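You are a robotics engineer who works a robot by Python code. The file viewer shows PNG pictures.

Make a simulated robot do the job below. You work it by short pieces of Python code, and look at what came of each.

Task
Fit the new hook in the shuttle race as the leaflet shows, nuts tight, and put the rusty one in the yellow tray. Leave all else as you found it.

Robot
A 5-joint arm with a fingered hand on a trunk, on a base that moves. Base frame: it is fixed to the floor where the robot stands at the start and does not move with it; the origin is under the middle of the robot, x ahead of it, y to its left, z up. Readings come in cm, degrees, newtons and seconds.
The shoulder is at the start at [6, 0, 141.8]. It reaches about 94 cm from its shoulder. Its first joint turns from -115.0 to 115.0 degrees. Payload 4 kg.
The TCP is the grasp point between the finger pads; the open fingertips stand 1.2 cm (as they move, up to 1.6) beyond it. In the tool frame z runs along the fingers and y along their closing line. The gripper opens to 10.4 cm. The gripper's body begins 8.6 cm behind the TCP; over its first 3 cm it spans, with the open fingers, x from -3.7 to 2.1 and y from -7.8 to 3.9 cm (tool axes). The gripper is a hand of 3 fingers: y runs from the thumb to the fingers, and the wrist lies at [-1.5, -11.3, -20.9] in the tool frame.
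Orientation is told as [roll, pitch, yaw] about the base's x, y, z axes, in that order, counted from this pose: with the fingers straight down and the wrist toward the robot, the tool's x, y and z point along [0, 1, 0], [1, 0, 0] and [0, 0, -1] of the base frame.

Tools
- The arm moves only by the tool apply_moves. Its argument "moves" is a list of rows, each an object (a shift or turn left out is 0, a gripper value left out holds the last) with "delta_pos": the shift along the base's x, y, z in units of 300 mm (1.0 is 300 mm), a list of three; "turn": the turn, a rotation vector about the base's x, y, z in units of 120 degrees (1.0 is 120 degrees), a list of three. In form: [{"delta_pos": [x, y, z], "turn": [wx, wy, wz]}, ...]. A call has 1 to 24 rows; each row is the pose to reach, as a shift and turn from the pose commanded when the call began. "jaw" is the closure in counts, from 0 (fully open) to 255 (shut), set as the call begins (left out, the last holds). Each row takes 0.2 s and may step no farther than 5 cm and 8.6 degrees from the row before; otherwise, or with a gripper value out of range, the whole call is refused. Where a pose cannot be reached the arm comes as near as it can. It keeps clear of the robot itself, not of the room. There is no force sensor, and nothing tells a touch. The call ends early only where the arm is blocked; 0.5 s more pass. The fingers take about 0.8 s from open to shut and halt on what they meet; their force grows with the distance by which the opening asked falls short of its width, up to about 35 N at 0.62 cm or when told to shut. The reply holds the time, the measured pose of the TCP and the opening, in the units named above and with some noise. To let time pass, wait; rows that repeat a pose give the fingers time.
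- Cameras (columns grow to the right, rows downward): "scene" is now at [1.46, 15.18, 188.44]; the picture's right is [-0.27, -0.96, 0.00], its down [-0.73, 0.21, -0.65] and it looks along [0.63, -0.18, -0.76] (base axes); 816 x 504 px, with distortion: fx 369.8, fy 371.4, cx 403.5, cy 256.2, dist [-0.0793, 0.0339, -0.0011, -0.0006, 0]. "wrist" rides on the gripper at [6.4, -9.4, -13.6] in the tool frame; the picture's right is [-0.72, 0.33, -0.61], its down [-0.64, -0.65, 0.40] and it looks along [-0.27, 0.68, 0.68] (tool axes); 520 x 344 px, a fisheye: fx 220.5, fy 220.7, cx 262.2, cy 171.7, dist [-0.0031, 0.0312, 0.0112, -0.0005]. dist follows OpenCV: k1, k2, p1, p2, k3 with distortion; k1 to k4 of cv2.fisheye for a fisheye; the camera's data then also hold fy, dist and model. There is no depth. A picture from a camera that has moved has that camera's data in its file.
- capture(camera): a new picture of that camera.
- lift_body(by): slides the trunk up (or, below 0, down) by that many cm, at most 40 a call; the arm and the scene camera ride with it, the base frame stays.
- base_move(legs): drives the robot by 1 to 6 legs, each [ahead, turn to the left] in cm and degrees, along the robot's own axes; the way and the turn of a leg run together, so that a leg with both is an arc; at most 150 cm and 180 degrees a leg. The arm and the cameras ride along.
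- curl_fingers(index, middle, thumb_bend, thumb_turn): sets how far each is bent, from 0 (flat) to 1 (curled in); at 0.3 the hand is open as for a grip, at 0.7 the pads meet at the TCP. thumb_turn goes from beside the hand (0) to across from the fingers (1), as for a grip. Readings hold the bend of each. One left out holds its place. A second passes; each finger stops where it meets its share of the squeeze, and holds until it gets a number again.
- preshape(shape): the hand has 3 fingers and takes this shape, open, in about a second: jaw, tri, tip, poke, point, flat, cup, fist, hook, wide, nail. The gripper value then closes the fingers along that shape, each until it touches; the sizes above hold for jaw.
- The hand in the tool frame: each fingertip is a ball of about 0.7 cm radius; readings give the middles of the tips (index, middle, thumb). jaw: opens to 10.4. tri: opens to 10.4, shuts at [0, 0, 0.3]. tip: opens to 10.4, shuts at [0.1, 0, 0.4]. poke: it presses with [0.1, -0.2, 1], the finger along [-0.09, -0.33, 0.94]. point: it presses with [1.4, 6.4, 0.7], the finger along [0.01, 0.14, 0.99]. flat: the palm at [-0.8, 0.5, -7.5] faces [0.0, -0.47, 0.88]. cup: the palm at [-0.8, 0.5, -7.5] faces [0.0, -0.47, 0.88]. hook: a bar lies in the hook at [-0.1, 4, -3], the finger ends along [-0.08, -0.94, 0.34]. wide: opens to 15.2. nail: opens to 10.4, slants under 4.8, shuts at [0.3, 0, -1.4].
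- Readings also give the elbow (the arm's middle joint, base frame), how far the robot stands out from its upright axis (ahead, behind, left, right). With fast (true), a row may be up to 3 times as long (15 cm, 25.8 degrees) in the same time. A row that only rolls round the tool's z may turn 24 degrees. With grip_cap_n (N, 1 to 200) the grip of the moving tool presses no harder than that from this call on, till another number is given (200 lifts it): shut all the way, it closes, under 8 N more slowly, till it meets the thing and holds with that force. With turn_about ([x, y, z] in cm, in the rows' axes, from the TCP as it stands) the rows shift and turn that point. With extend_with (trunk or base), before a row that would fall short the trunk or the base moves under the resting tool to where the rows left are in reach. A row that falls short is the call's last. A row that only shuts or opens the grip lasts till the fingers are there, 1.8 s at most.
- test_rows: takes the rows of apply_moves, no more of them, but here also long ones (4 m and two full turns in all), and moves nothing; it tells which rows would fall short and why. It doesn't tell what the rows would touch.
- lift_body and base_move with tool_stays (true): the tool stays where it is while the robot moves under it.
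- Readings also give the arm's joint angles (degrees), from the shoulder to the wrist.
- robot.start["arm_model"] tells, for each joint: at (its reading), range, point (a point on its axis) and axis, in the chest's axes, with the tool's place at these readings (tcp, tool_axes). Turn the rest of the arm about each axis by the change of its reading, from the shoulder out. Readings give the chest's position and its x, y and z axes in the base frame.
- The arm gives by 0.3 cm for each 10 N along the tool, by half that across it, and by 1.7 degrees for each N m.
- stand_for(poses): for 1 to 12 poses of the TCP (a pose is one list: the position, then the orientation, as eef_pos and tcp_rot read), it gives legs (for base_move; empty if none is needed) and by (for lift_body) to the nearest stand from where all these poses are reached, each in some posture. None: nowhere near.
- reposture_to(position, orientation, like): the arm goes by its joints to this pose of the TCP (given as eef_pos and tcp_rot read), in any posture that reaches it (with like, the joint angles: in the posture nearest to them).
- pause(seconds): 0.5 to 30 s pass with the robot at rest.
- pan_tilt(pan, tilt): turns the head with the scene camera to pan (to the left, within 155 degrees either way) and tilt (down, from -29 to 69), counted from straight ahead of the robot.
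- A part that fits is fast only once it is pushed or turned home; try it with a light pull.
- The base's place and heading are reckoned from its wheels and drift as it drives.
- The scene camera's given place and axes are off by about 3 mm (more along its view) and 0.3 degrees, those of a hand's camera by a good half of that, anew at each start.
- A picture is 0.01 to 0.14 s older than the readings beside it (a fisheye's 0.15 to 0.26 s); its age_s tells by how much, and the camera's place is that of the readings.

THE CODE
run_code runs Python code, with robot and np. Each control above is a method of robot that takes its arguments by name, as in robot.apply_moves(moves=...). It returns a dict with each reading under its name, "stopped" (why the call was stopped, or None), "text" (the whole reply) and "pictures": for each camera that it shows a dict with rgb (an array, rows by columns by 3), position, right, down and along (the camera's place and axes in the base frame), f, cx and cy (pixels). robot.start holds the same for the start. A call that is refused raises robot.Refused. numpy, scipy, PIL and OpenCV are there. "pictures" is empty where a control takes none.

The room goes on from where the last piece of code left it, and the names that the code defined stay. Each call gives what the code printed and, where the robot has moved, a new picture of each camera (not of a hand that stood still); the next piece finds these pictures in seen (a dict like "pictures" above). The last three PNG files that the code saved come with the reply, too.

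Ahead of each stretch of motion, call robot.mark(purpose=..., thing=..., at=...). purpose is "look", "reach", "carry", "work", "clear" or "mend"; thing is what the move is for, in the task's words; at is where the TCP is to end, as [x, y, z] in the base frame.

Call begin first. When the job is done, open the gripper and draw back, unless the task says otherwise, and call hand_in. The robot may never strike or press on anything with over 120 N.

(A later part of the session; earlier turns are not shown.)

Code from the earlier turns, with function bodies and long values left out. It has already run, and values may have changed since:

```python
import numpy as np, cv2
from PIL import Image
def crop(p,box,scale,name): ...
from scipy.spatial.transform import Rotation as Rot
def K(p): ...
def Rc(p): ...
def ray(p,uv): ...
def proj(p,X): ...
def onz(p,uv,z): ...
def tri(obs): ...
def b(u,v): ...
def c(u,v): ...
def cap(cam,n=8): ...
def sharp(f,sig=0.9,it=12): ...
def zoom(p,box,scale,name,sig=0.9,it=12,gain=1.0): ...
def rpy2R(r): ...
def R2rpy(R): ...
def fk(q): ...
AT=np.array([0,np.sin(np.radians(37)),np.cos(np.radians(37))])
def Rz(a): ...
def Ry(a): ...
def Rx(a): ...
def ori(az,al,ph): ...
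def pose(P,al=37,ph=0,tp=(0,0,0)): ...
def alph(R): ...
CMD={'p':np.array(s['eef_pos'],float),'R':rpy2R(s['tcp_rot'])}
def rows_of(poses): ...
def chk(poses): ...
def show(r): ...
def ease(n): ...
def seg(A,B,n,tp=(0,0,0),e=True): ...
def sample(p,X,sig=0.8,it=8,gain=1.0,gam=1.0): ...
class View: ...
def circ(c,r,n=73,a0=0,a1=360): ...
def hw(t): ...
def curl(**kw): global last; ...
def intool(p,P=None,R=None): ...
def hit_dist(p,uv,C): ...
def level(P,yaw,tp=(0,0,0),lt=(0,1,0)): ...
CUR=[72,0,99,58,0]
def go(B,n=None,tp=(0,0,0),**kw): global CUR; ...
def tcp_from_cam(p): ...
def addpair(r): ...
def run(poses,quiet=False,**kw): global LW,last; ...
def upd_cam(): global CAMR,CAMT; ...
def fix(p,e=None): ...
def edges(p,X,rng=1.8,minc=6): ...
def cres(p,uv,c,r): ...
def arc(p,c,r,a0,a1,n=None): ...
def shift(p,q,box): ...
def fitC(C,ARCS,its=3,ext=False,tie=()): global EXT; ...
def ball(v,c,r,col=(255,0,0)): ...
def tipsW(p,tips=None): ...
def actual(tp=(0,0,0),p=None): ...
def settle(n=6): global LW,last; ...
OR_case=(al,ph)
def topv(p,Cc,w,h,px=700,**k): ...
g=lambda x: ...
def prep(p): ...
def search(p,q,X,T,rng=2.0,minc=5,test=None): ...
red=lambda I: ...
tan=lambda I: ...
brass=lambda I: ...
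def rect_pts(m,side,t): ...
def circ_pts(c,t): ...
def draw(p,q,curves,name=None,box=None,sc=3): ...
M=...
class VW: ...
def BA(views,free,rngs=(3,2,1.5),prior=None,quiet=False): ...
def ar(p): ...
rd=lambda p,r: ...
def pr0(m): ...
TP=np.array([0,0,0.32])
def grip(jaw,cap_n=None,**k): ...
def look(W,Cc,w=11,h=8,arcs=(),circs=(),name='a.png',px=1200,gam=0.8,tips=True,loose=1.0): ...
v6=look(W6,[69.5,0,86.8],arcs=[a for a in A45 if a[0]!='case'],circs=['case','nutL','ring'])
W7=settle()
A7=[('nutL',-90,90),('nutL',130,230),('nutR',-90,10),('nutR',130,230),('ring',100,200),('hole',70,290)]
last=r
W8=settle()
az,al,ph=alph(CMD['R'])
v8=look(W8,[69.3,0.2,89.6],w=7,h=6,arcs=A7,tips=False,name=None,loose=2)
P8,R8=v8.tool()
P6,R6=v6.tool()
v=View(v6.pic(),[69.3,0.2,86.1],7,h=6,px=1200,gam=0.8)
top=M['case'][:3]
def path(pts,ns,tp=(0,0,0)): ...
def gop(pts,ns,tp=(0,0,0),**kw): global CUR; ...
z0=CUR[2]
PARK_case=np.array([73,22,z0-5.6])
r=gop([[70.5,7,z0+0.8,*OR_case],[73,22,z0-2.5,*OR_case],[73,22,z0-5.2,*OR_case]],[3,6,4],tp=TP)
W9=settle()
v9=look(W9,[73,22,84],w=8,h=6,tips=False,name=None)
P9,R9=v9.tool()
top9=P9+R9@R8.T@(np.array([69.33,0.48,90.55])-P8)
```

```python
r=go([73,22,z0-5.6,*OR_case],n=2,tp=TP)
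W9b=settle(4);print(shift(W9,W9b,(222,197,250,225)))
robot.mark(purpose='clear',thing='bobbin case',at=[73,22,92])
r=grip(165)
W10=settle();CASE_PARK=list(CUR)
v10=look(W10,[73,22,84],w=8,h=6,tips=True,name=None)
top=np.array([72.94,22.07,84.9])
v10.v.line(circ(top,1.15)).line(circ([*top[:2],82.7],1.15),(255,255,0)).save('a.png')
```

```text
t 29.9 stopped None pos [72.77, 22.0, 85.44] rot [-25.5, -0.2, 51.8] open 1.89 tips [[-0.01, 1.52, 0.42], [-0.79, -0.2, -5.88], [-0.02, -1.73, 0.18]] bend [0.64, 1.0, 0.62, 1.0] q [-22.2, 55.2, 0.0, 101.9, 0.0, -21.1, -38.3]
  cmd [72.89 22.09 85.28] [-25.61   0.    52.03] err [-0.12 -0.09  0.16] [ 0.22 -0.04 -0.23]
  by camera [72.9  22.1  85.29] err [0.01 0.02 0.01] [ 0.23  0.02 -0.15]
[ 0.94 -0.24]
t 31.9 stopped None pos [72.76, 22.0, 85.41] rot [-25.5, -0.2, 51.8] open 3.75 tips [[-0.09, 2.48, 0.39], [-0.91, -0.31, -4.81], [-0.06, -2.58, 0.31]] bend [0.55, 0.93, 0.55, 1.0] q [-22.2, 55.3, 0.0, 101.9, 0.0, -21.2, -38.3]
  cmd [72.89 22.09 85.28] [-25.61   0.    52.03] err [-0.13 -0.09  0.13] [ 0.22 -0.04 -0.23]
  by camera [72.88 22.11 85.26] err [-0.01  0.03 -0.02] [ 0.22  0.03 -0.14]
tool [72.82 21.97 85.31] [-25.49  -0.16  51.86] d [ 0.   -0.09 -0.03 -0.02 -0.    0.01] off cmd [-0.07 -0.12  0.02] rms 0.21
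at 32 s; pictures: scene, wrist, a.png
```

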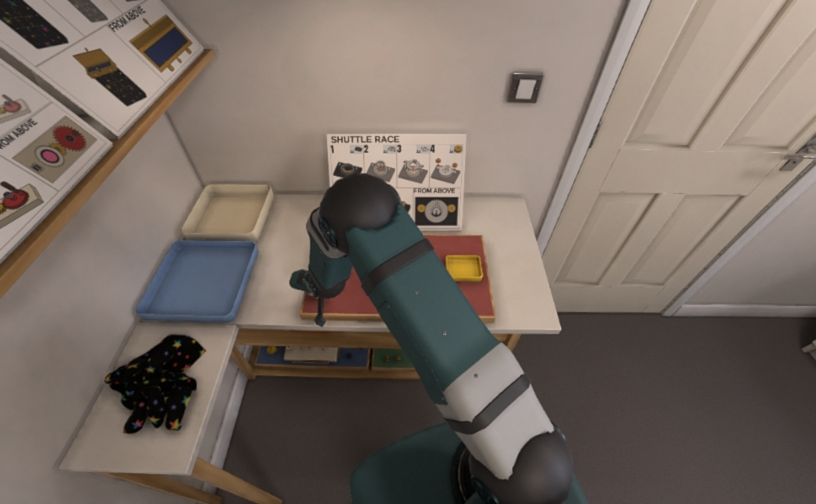

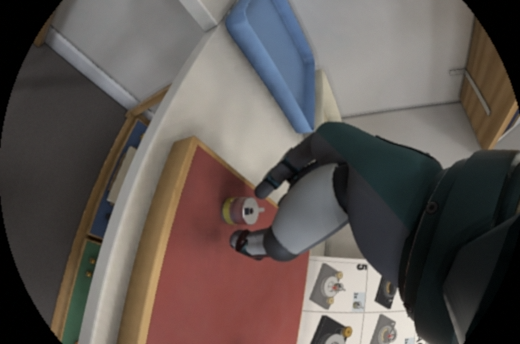

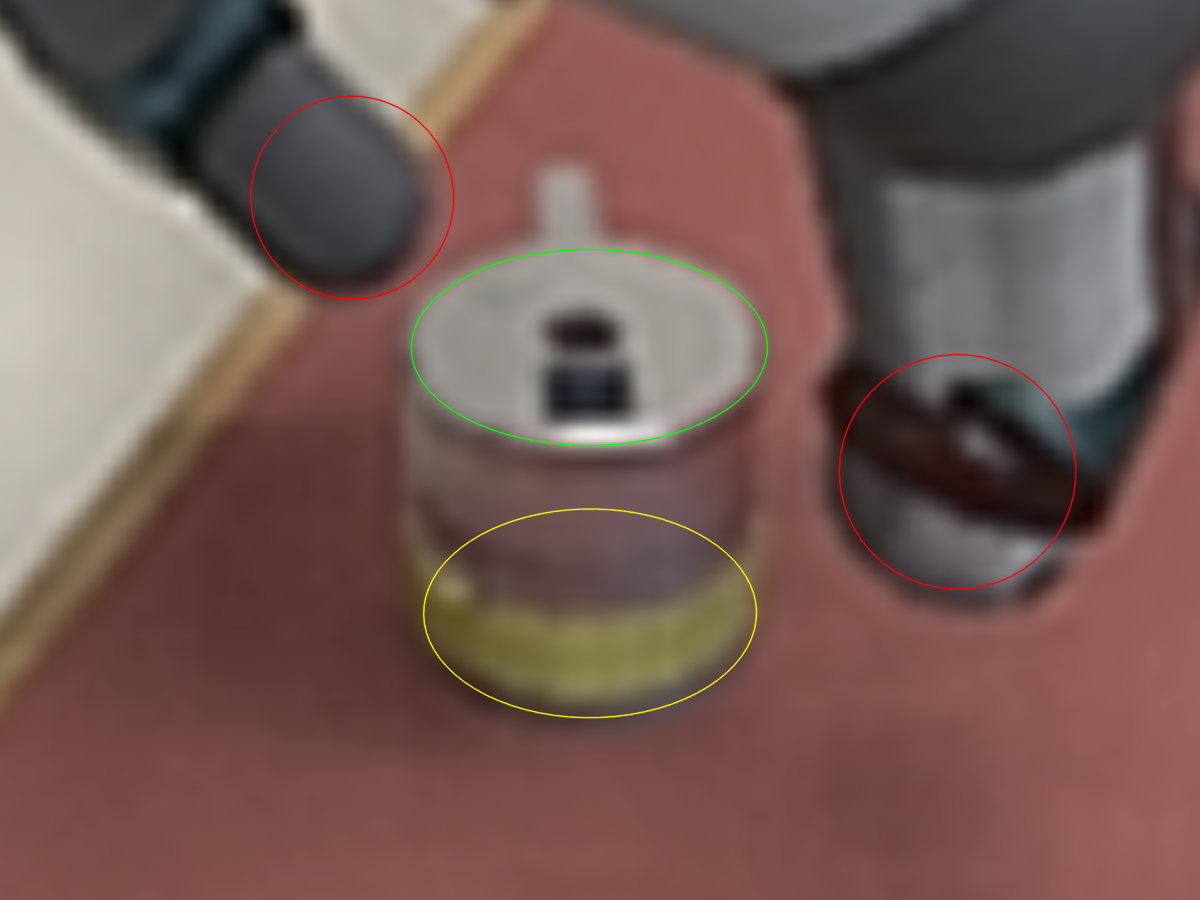

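```python
def xwh(x,w,h): return np.array([x,AT[2]*w+AT[1]*h,-AT[1]*w+AT[2]*h])
CASE_TOP=np.array([72.95,22.1,84.93])
OFF=np.array([-0.06,-0.08,0.0])
NL=M['nutL'][:2].copy();NR=M['nutR'][:2].copy()
robot.mark(purpose='reach',thing='left nut',at=[*NL,92])
r=gop([[73,22,89.5,*OR_case],[NL[0]-1.2,NL[1]-2.3,92,0,10]],[3,12],tp=TP)
r=curl(index=0.735,middle=1.0,thumb_bend=0.75,thumb_turn=0.52)
W11=settle();print(last['bend'],last['fingertips'],hw(last['fingertips']))
v11=look(W11,[70.5,2,87],w=14,h=11,arcs=[('nutR',-90,90),('ring',100,260),('hole',0,360)],circs=['nutL','nutR','ring'])
```

```text
Traceback (most recent call last):
  File "code35", line 7, in <module>
    r=gop([[73,22,89.5,*OR_case],[NL[0]-1.2,NL[1]-2.3,92,0,10]],[3,12],tp=TP)
  File "code33", line 10, in gop
    ps=path(pts,ns,tp);c=chk(ps);assert c[1][0]<5 and c[1][1]<8.6,c
                                        ^^^^^^^^^^^^^^^^^^^^^^^^^
AssertionError: (15, array([ 2.99, 12.38]))
at 32 s; pictures: none, as the robot has not moved
```

```python
def gop(pts,ns,tp=(0,0,0),**kw):
    global CUR
    ns=list(ns)
    while True:
        ps=path(pts,ns,tp);pp,RR=CMD['p'],CMD['R'];bad=None
        for i,(p,R) in enumerate(ps):
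            if np.linalg.norm(p-pp)>4.8 or np.degrees(Rot.from_matrix(R@RR.T).magnitude())>8.4: bad=i;break
            pp,RR=p,R
        if bad is None: break
        ns[int(np.searchsorted(np.cumsum(ns),bad+1))]+=1
    for i in range(0,len(ps),24):
        r=run(ps[i:i+24],**kw);kw.pop('jaw',None)
        if r['stopped']: raise RuntimeError(r['stopped'])
    CUR=list(pts[-1]);return r
r=gop([[73,22,89.5,*OR_case],[NL[0]-1.2,NL[1]-2.3,92,0,10]],[3,12],tp=TP)
r=curl(index=0.735,middle=1.0,thumb_bend=0.75,thumb_turn=0.52)
W11=settle();print(last['bend'],last['fingertips'],hw(last['fingertips']))
v11=look(W11,[70.5,2,87],w=14,h=11,arcs=[('nutR',-90,90),('ring',100,260),('hole',0,360)],circs=['nutL','nutR','ring'])
```

```text
t 37.4 stopped None pos [70.27, 1.83, 92.42] rot [0.0, 36.8, -10.4] open 3.75 tips [[-0.09, 2.48, 0.39], [-1.03, -0.4, -4.64], [-0.06, -2.58, 0.31]] bend [0.55, 0.93, 0.55, 1.0] q [0.4, 52.3, 0.0, 81.2, 0.0, 46.3, 10.2]
  cmd [70.4   1.83 92.26] [  0.    37.   -10.28] err [-0.13  0.    0.16] [-0.04 -0.2  -0.12]
  by camera [70.37  1.76 92.34] err [-0.03 -0.07  0.08] [ 0.01 -0.35 -0.15]
bend [0.66, 0.99, 0.75, 0.96] open 0.51 stopped None tips [[0.56, 1.4, 0.32], [-0.99, -0.65, -5.65], [1.2, -0.65, 0.07]]
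 x,w,h [[0.56, 0.9255089066575544, 1.0981043956280012], [-0.99, 2.881141799278333, -4.9034703968160365], [1.2, -0.5612401331513837, -0.33527527934552087]]
[0.69, 1.0, 0.74, 0.96] [[0.7, 1.06, 0.28], [-0.99, -0.69, -5.86], [1.22, -0.15, 0.04]] [[ 0.7   0.68  0.86]
 [-0.99  2.98 -5.1 ]
 [ 1.22 -0.14 -0.06]]
tool [70.5   1.8  92.34] [  0.05  36.73 -10.33] d [ 0.17  0.02  0.01 -0.04  0.08  0.  ] off cmd [ 0.1  -0.03  0.09] rms 0.28
at 39 s; pictures: scene, wrist, a.png
```

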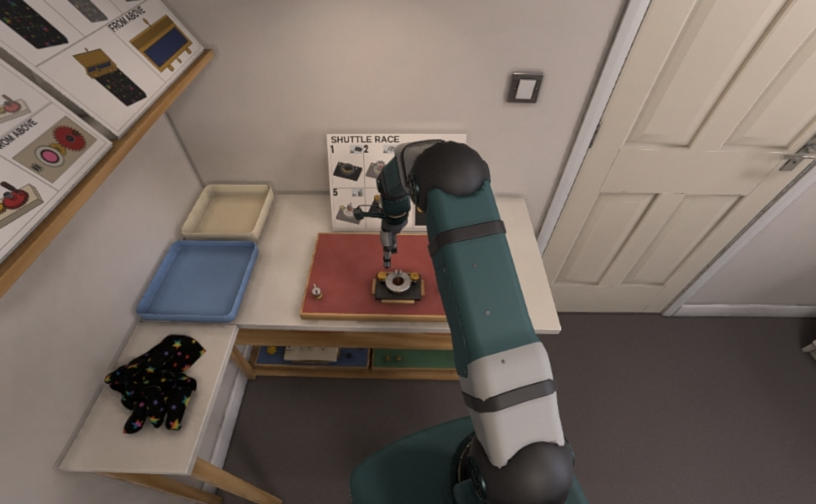

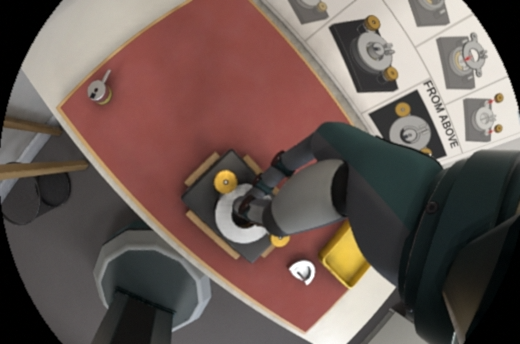

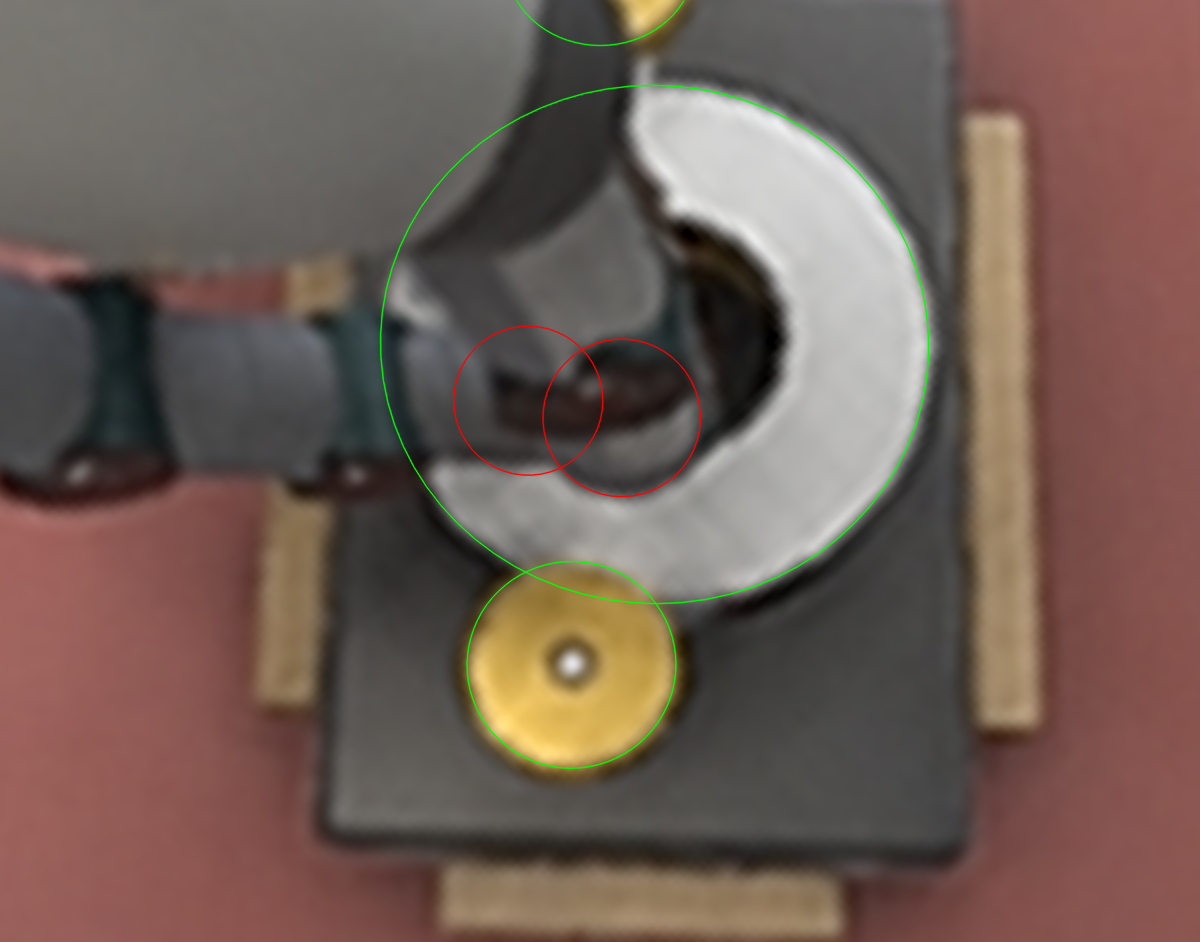

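```python
robot.mark(purpose='mend',thing='left nut',at=[*NL,92])
r=curl(thumb_bend=0.6,thumb_turn=0.52)
r=curl(index=0.735,thumb_bend=0.75)
W12=settle();print(last['bend'],last['fingertips'],hw(last['fingertips']))
v12=look(W12,[70.5,2,87],w=14,h=11,arcs=[('nutR',-90,90)],circs=['nutL','nutR','ring'])
```

```text
bend [0.73, 1.0, 0.63, 0.94] open 0.8 stopped None tips [[0.54, -0.02, -0.04], [-0.99, -0.69, -5.86], [1.44, -1.98, 0.44]]
 x,w,h [[0.54, 0.008099890725136073, -0.04398172086493268], [-0.99, 2.975577533738371, -5.095256454852049], [1.44, -1.846096920080541, -0.8401941214202466]]
bend [0.73, 1.0, 0.74, 0.92] open 0.01 stopped None tips [[0.52, 0.03, -0.03], [-0.99, -0.69, -5.86], [1.96, -0.17, 0.0]]
 x,w,h [[0.52, 0.04201351599598023, -0.005904614606857338], [-0.99, 2.975577533738371, -5.095256454852049], [1.96, -0.1357680367080398, -0.10230855393584821]]
[0.73, 1.0, 0.74, 0.92] [[0.52, 0.03, -0.03], [-0.99, -0.69, -5.86], [1.93, -0.09, -0.01]] [[ 0.52  0.04 -0.01]
 [-0.99  2.98 -5.1 ]
 [ 1.93 -0.07 -0.06]]
tool [70.47  1.79 92.34] [  0.08  36.67 -10.34] d [ 0.14  0.01  0.   -0.02  0.01 -0.03] off cmd [ 0.06 -0.04  0.08] rms 0.23
at 42 s; pictures: scene, wrist, a.png
```

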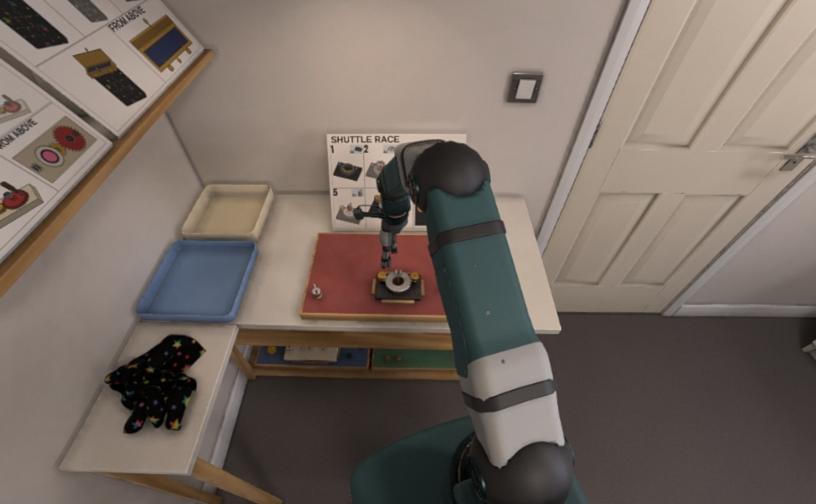

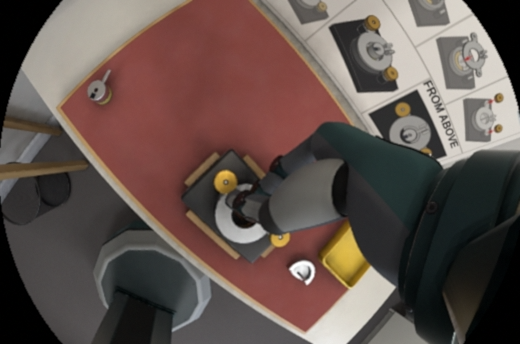

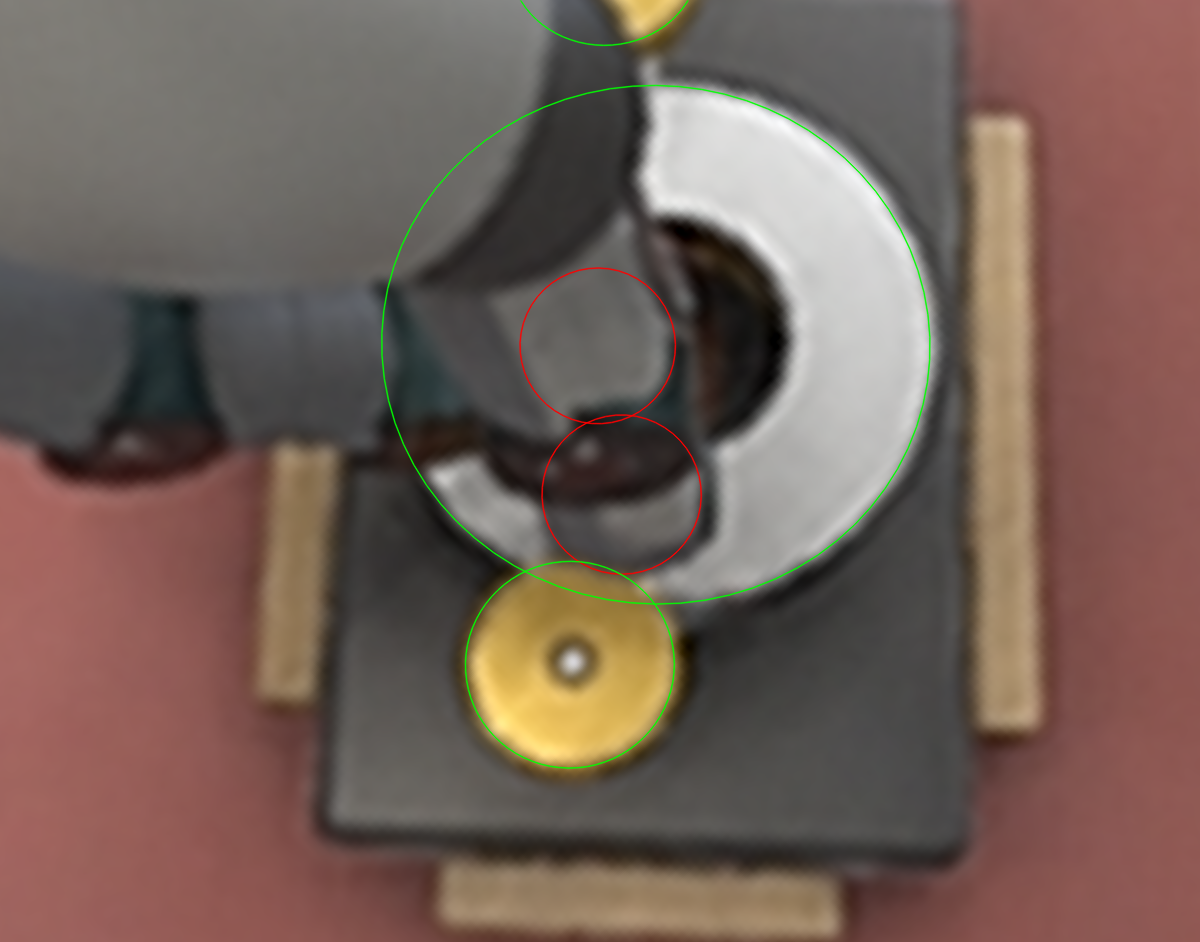

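```python
OFF=np.array([0.06,-0.04,0.08])
TB=xwh(2.55,0.5,-0.2)
robot.mark(purpose='reach',thing='left nut',at=[*NL,90])
r=go([*(np.r_[NL,90]-OFF),0,10],n=4,tp=TB,grip_cap_n=200)
r=curl(thumb_turn=0.55)
W13=settle();print(last['bend'],last['fingertips'],hw(last['fingertips']))
```

```text
t 43.4 stopped None pos [70.38, 1.75, 89.71] rot [0.1, 36.8, -10.3] open 2.31 tips [[0.52, 0.03, -0.03], [-0.99, -0.69, -5.86], [4.3, 0.08, -0.63]] bend [0.73, 1.0, 0.76, 0.7] q [0.4, 55.2, 0.0, 80.6, 0.0, 44.0, 10.1]
  cmd [70.41  1.78 89.72] [  0.    37.   -10.33] err [-0.03 -0.03 -0.01] [ 0.04 -0.21 -0.03]
  by camera [70.25  1.77 89.79] err [-0.15 -0.01  0.07] [ 0.04 -0.23 -0.08]
bend [0.73, 1.0, 0.8, 0.66] open 3.14 stopped None tips [[0.52, 0.03, -0.03], [-0.99, -0.69, -5.86], [5.12, 0.13, -1.06]]
 x,w,h [[0.52, 0.04201351599598023, -0.005904614606857338], [-0.99, 2.975577533738371, -5.095256454852049], [5.12, 0.7417465408473193, -0.7683176876403641]]
[0.73, 1.0, 0.8, 0.66] [[0.52, 0.03, -0.03], [-0.99, -0.69, -5.86], [5.12, 0.13, -1.06]] [[ 0.52  0.04 -0.01]
 [-0.99  2.98 -5.1 ]
 [ 5.12  0.74 -0.77]]
at 45 s; pictures: scene, wrist
```

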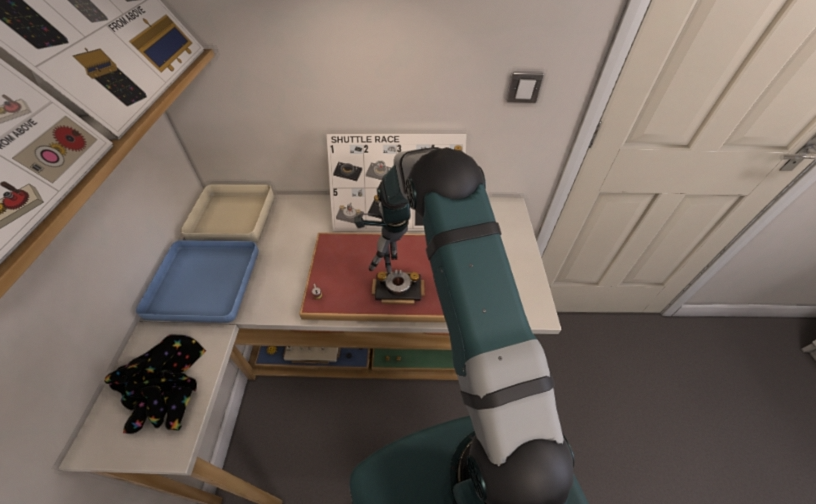

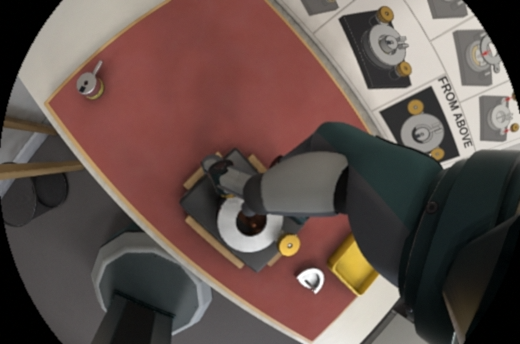

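```python
v13=look(W13,[70.5,2,87],w=14,h=11,arcs=[('nutR',-90,90)],circs=['nutL','nutR','ring'],name=None)
OFF=v13.tool()[0]-CMD['p']
WB=0.37;HB=-0.03
def bpose(N,z,ph,x): return pose(np.r_[N,z]-OFF,0,ph,xwh(x,WB,HB))
def brun(keys,**kw):
    "keys: (N,z,phi,x,rows) reached in turn, linearly eased"
    global BK,CUR
    ps=[]
    for N,z,ph,x,n in keys:
        B=np.r_[N,z,ph,x]
        for t in (ease(n) if n<6 else np.interp(np.arange(1,n+1),[0,1,n-1,n],[0,.55,n-1.45,n-.9])/(n-.9)):
            k=BK+(B-BK)*t;ps.append(bpose(k[:2],k[2],k[3],k[4]))
        BK=B
    c=chk(ps);fast=bool(c[1][1]>8.6)
    if fast: kw['fast']=True
    assert len(ps)<=24
    r=run(ps,**kw);CUR=[*CMD['p'],0,BK[3]];return r
P_=CMD['p']+CMD['R']@xwh(2.6,WB,HB)+OFF;BK=np.r_[P_,10,2.6];print(BK)
robot.mark(purpose='reach',thing='left nut',at=[*NL,87])
r=brun([(NL,88.3,10,2.7,2),(NL,86.95,10,2.7,3),(NL,86.95,10,2.32,1)])
W14=settle();print(last['chest axes'][0],hw(last['fingertips']))
v14=look(W14,[70.5,2,87],w=14,h=11,arcs=[('nutR',-90,90)],circs=['nutL','nutR','ring'])
```

```text
tool [70.48  1.78 89.78] [  0.11  36.73 -10.35] d [ 0.15  0.    0.03  0.01  0.01 -0.02] off cmd [ 0.07 -0.01  0.06] rms 0.21
[71.31  4.27 89.81 10.    2.6 ]
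t 46.4 stopped None pos [70.55, 1.84, 86.93] rot [0.1, 36.8, -10.3] open 3.19 tips [[0.57, 0.0, -0.05], [-0.99, -0.69, -5.86], [5.25, 0.12, -1.12]] bend [0.73, 1.0, 0.8, 0.66] q [0.2, 58.8, 0.0, 79.0, 0.0, 42.0, 10.2]
  cmd [70.57  1.95 86.86] [ -0.    37.   -10.15] err [-0.02 -0.11  0.07] [ 0.04 -0.21 -0.21]
  by camera [70.41  1.89 86.74] err [-0.17 -0.06 -0.12] [ 0.06 -0.22 -0.26]
[1.0, 0.0002, -0.0001] [[ 0.57  0.03 -0.04]
 [-0.99  2.98 -5.1 ]
 [ 5.25  0.77 -0.82]]
tool [70.63  1.9  86.92] [  0.13  36.78 -10.35] d [ 0.13  0.03  0.09  0.02 -0.01 -0.03] off cmd [ 0.06 -0.05  0.06] rms 0.22
at 47 s; pictures: scene, wrist, a.png
```

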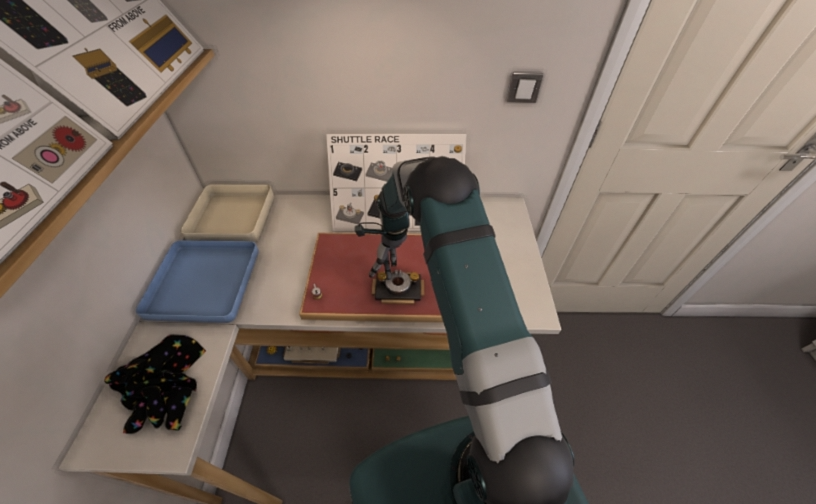

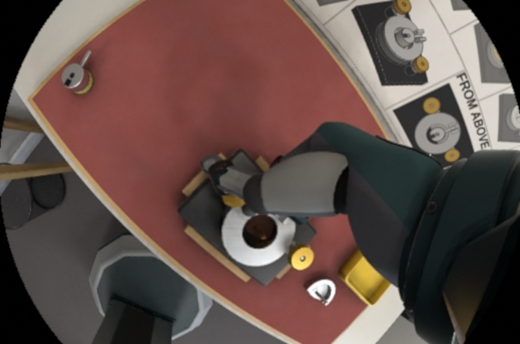

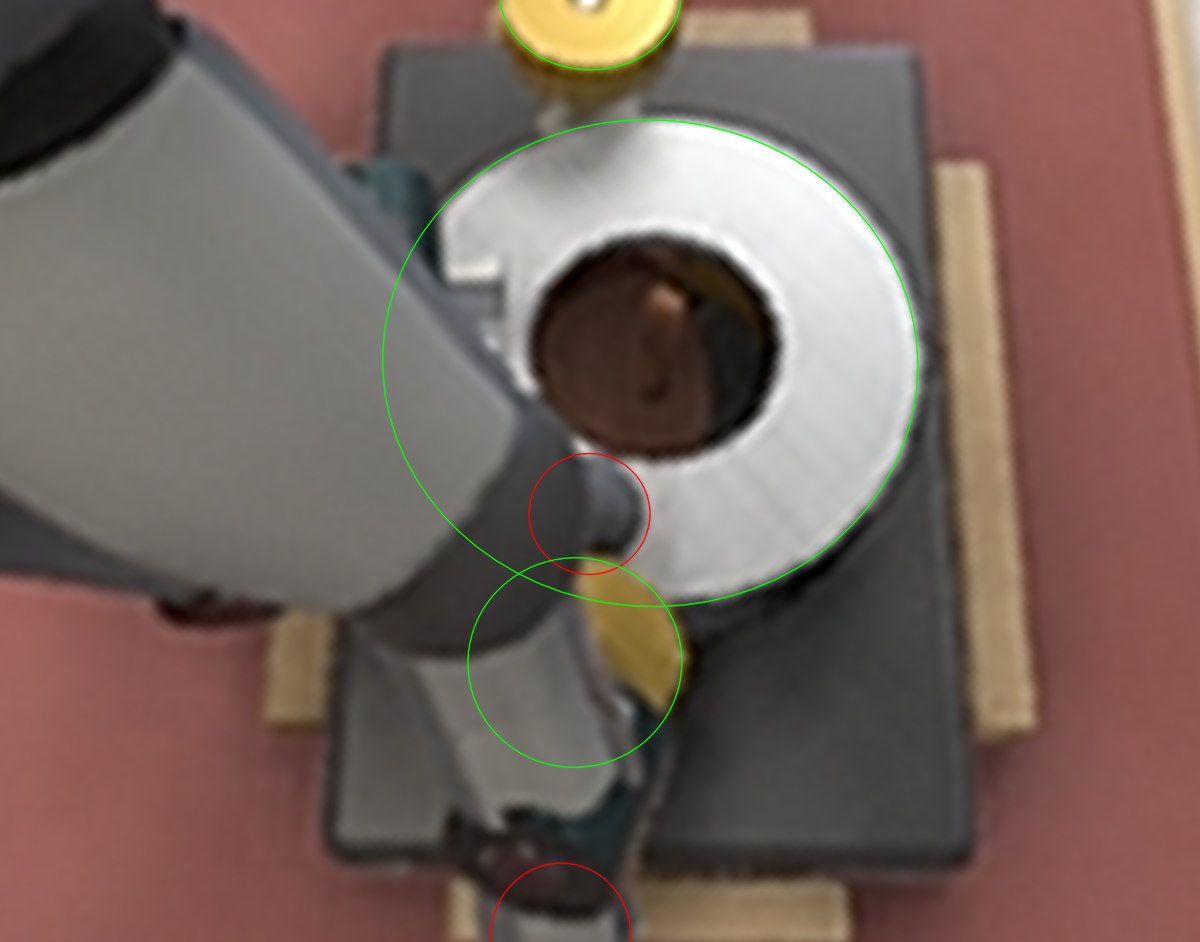

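```python
robot.mark(purpose='work',thing='left nut',at=[*NL,87])
r=curl(thumb_turn=0.68)
W15=settle();print(last['chest axes'][0],last['bend'],hw(last['fingertips']))
v15=look(W15,[71.3,4,87],w=10,h=10,px=1000,arcs=[('nutR',-90,90)],circs=['nutL','nutR','ring'])
```

```text
bend [0.73, 1.0, 0.69, 0.75] open 2.27 stopped None tips [[0.47, -0.01, -0.12], [-0.99, -0.69, -5.86], [4.23, -0.48, -0.67]]
 x,w,h [[0.47, 0.06423144767777286, -0.10185441143719562], [-0.99, 2.975577533738371, -5.095256454852049], [4.23, 0.01987102068917182, -0.8239570028446693]]
[1.0, 0.0005, 0.0005] [0.73, 1.0, 0.82, 0.76] [[ 0.6  -0.01 -0.03]
 [-0.99  2.98 -5.1 ]
 [ 4.04  0.86 -0.46]]
tool [70.6   2.   87.02] [  0.07  36.67 -10.26] d [ 0.19  0.01 -0.   -0.01  0.02 -0.06] off cmd [0.03 0.05 0.16] rms 0.25
at 49 s; pictures: scene, wrist, a.png
```

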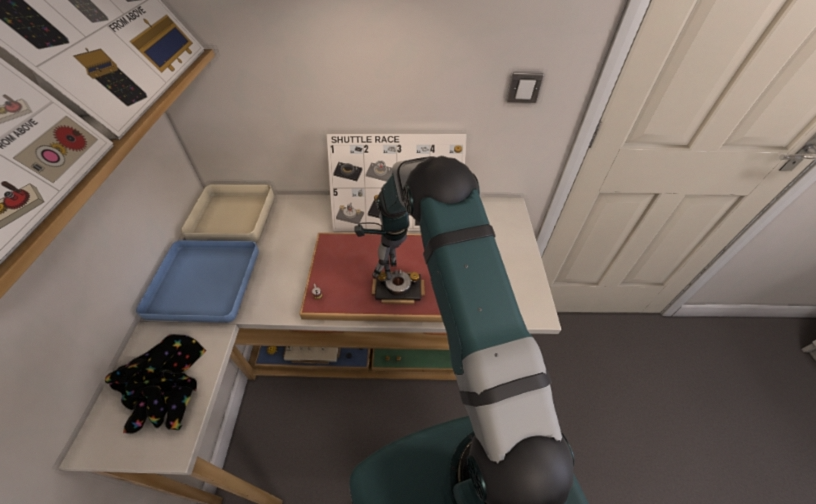

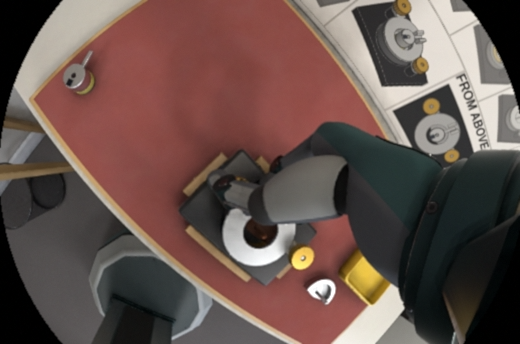

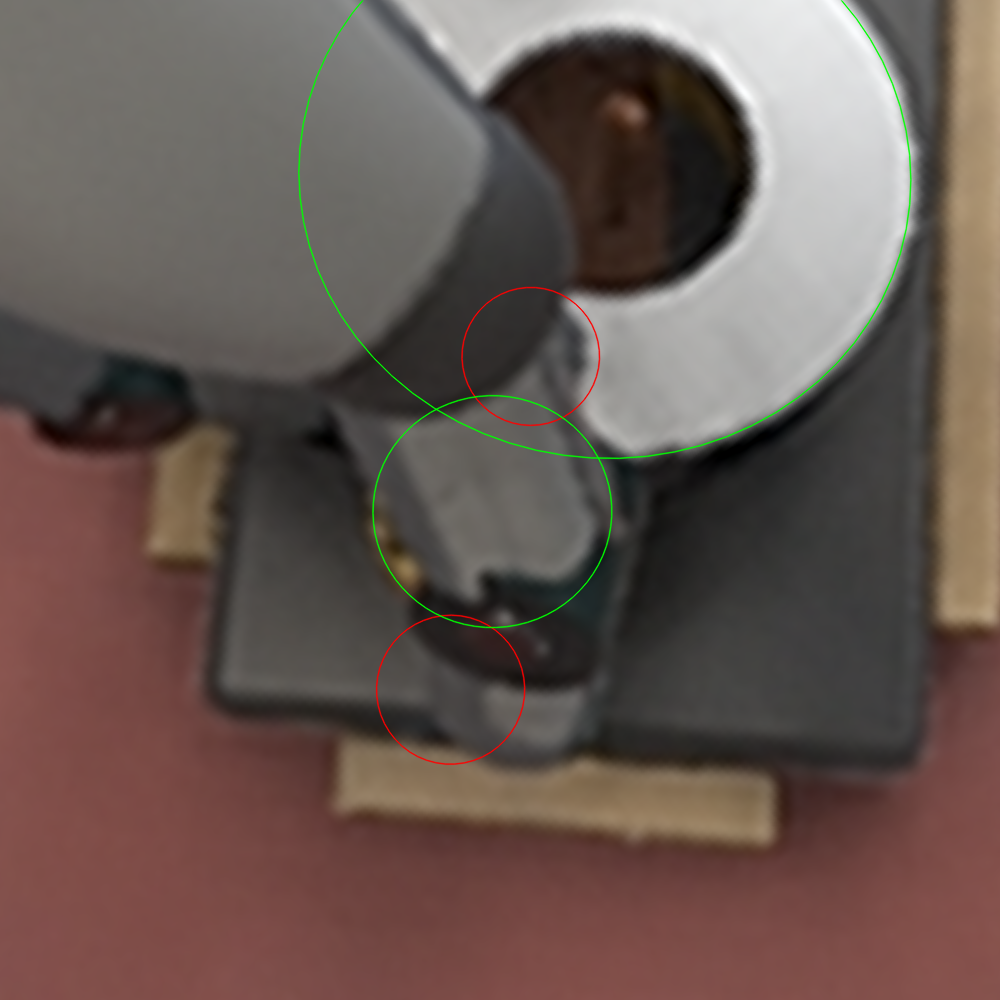

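```python
ims=[zoom(W15,(190,150,290,240),5,None,it=4,gain=1.6)]
for i in range(2):
    W=settle(3);print(last['chest axes'][0],last['bend'],hw(last['fingertips']).round(2).tolist(),last['opening']);ims.append(zoom(W,(190,150,290,240),5,None,it=4,gain=1.6))
Image.fromarray(np.hstack(ims)).save('a.png')
S15=cap('scene',10);View(S15,[71,3,88],16,px=900,gam=0.7).save('b.png')
```

```text
[1.0, 0.0002, -0.0002] [0.74, 1.0, 0.72, 0.74] [[0.54, 0.06, -0.07], [-0.99, 2.98, -5.1], [4.21, 0.56, -0.74]] 2.34
[1.0, 0.0002, 0.0] [0.73, 1.0, 0.79, 0.74] [[0.62, -0.03, -0.04], [-0.99, 2.98, -5.1], [4.08, 1.23, -0.5]] 2.32
at 50 s; pictures: scene, wrist, a.png, b.png
```

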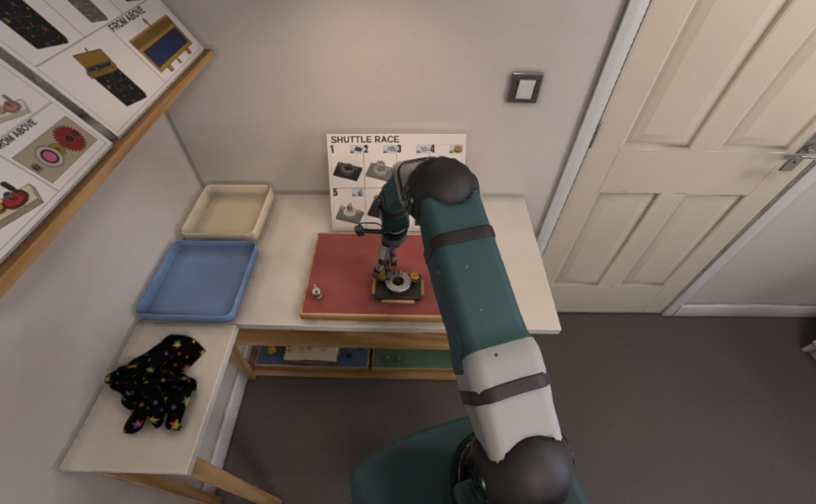

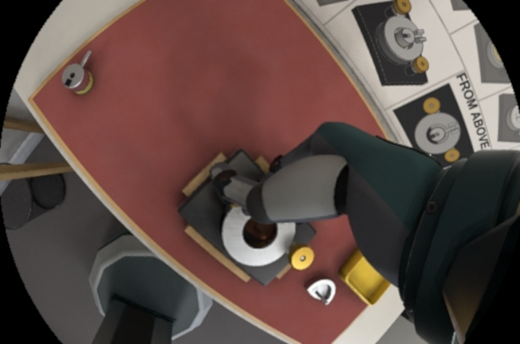

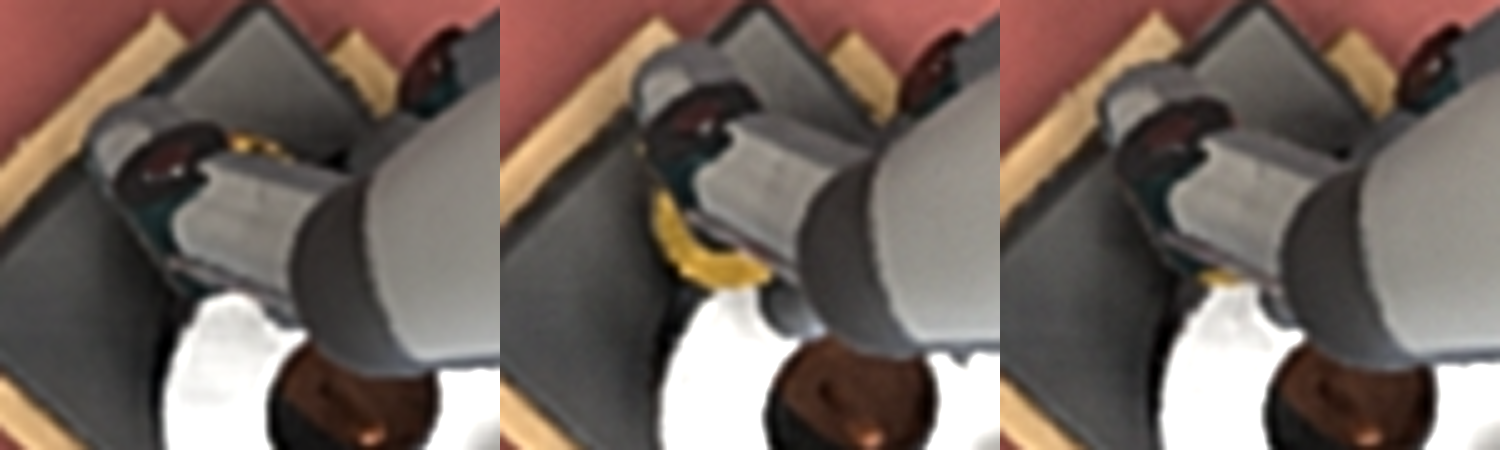

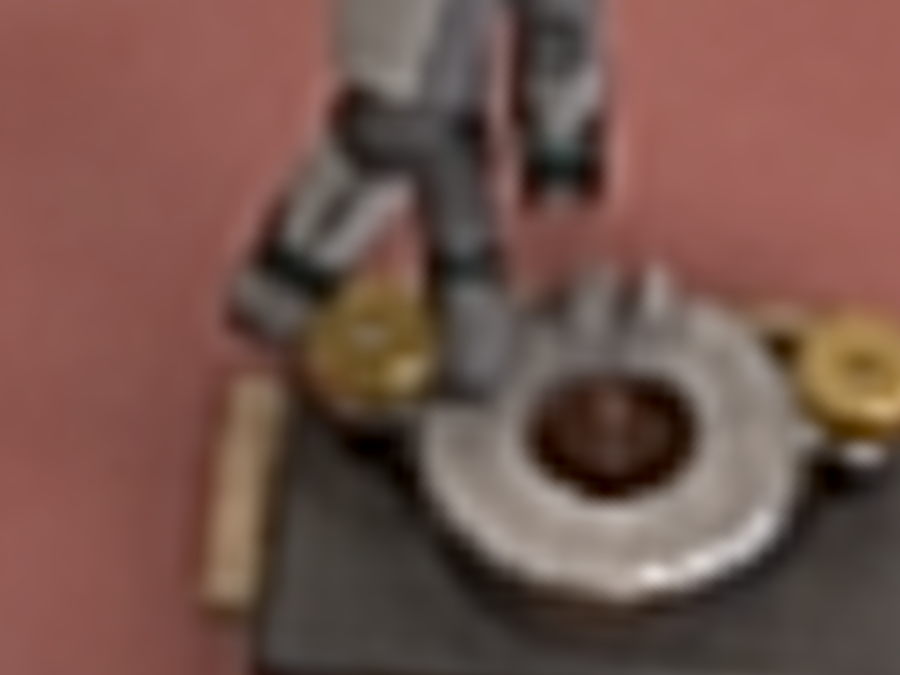

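```python
robot.mark(purpose='mend',thing='left nut',at=[*NL,87])
r=curl(thumb_bend=0.75,thumb_turn=0.645)
W=settle(3);print(last['chest axes'][0],last['bend'],hw(last['fingertips']).round(2).tolist(),last['opening'])
v16=look(W,[71.3,4,87],w=10,h=10,px=800,arcs=[('nutR',-90,90)],circs=['nutL','nutR','ring'])
```

```text
bend [0.73, 1.0, 0.8, 0.73] open 2.42 stopped None tips [[0.37, -0.02, -0.05], [-0.99, -0.69, -5.86], [4.35, 0.08, -0.71]]
 x,w,h [[0.37, 0.014118040956656556, -0.05196807596540561], [-0.99, 2.975577533738371, -5.095256454852049], [4.35, 0.4911795072417377, -0.518886010281414]]
[1.0, 0.0004, -0.0001] [0.73, 1.0, 0.8, 0.73] [[0.6, -0.03, -0.04], [-0.99, 2.98, -5.1], [4.35, 0.49, -0.52]] 2.3
tool [70.63  1.95 86.93] [  0.14  36.7  -10.35] d [0.19 0.1  0.05 0.06 0.   0.01] off cmd [0.06 0.   0.07] rms 0.22
at 51 s; pictures: scene, wrist, a.png
```

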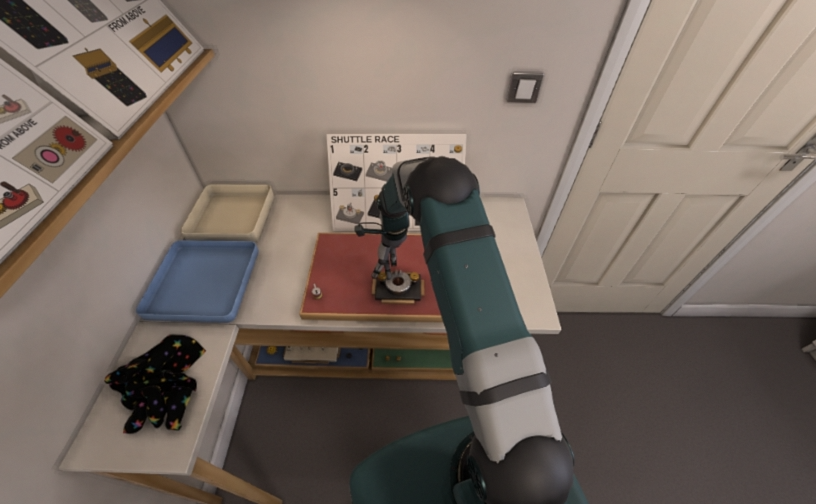

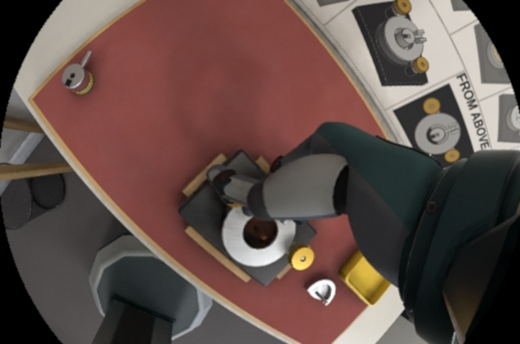

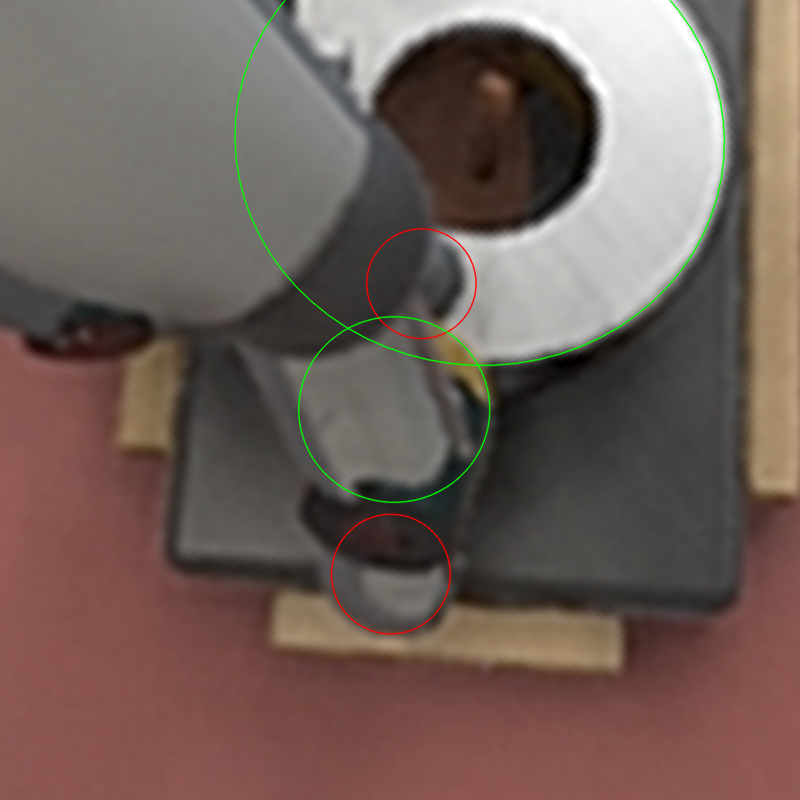

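```python
robot.mark(purpose='work',thing='left nut',at=[*NL,87])
r=curl(thumb_turn=0.665)
W=settle(3);print(last['chest axes'][0],last['bend'],hw(last['fingertips']).round(2).tolist(),last['opening'])
v16=look(W,[71.3,4,87],w=10,h=10,px=800,arcs=[('nutR',-90,90)],circs=['nutL','nutR','ring'])
```

```text
bend [0.73, 1.0, 0.7, 0.74] open 2.31 stopped None tips [[0.6, -0.05, -0.01], [-0.99, -0.69, -5.86], [4.38, -0.33, -0.78]]
 x,w,h [[0.6, -0.03391362527084416, -0.038077106258075345], [-0.99, 2.975577533738371, -5.095256454852049], [4.38, 0.20586599974299102, -0.8215346554770644]]
[1.0, 0.0004, 0.0001] [0.73, 1.0, 0.76, 0.74] [[0.47, -0.14, -0.09], [-0.99, 2.98, -5.1], [4.26, 0.3, -0.63]] 2.3
tool [70.64  1.94 86.92] [  0.04  36.69 -10.4 ] d [ 0.2   0.04  0.01  0.04  0.02 -0.02] off cmd [ 0.07 -0.01  0.06] rms 0.23
at 53 s; pictures: scene, wrist, a.png
```

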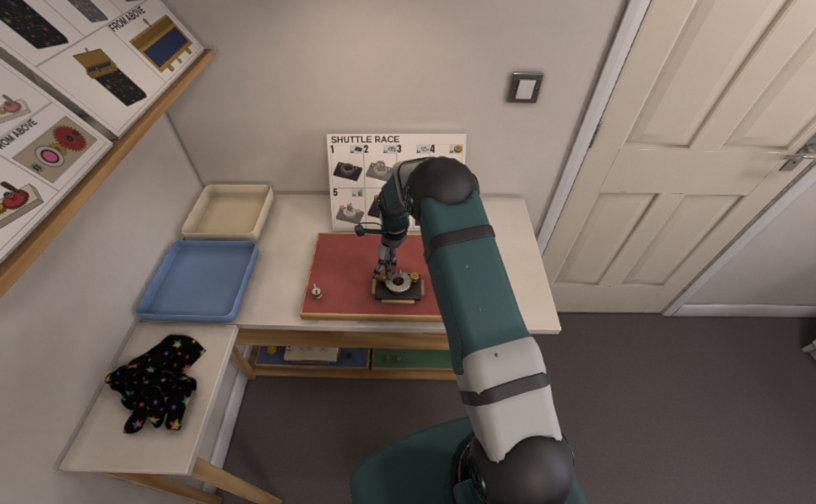

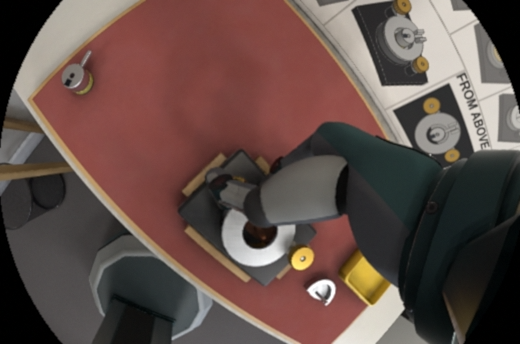

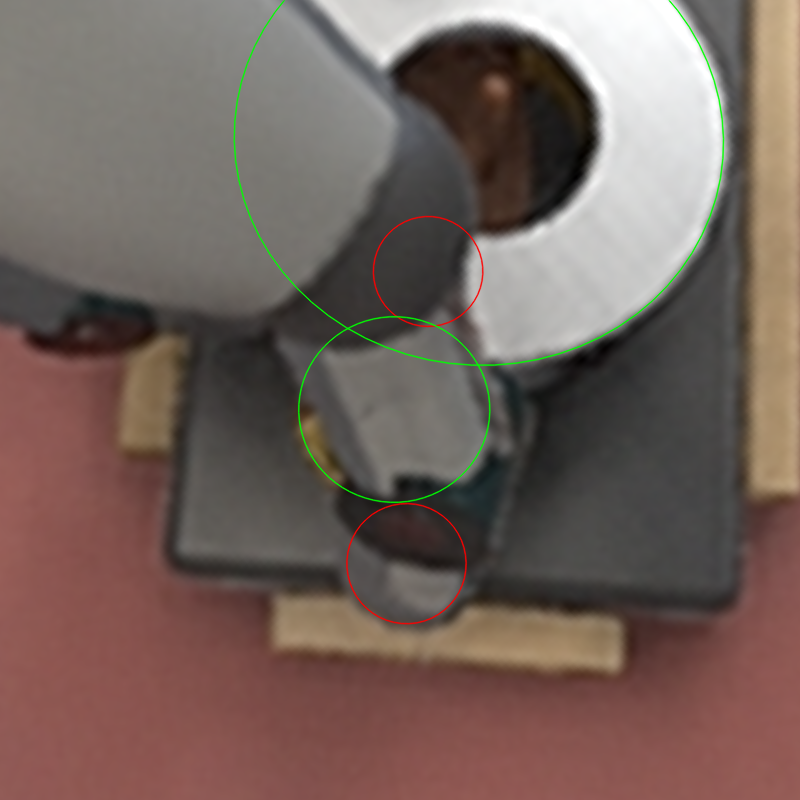

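```python
S16=cap('scene',8)
r=brun([(NL,87.0,-166,2.32,23)])
W17=settle();print(last['chest axes'][0],last['bend'],hw(last['fingertips']).round(2).tolist(),last['opening'])
v17=look(W17,[71.3,4,87],w=12,h=10,px=1000,arcs=[],circs=['nutL','nutR','ring'])
S17=cap('scene',8)
Image.fromarray(np.hstack([View(x,[71,2,88],14,px=700,gam=0.7).im for x in (S16,S17)])).save('b.png')
```

```text
t 58.2 stopped None pos [71.83, 6.51, 86.91] rot [-0.1, 37.0, 175.2] open 2.13 tips [[0.69, 0.48, -0.1], [-0.99, -0.69, -5.86], [4.31, 0.2, -0.96]] bend [0.72, 1.0, 0.78, 0.75] q [-8.9, 53.2, 0.0, 91.1, 0.0, 35.7, -166.2]
  cmd [71.92  6.45 86.91] [ -0.    37.   174.96] err [-0.09  0.06 -0.  ] [ 0.08 -0.01  0.3 ]
  by camera [72.    6.36 86.86] err [ 0.08 -0.09 -0.05] [-0.08 -0.04  0.2 ]
[1.0, 0.0004, 0.0] [0.73, 1.0, 0.75, 0.73] [[0.53, 0.05, 0.02], [-0.99, 2.98, -5.1], [4.29, 0.28, -0.64]] 2.29
tool [72.01  6.38 86.9 ] [  0.01  36.87 175.18] d [ 0.2  -0.06 -0.02  0.01 -0.03  0.07] off cmd [ 0.09 -0.07 -0.01] rms 0.24
at 59 s; pictures: scene, wrist, a.png, b.png
```

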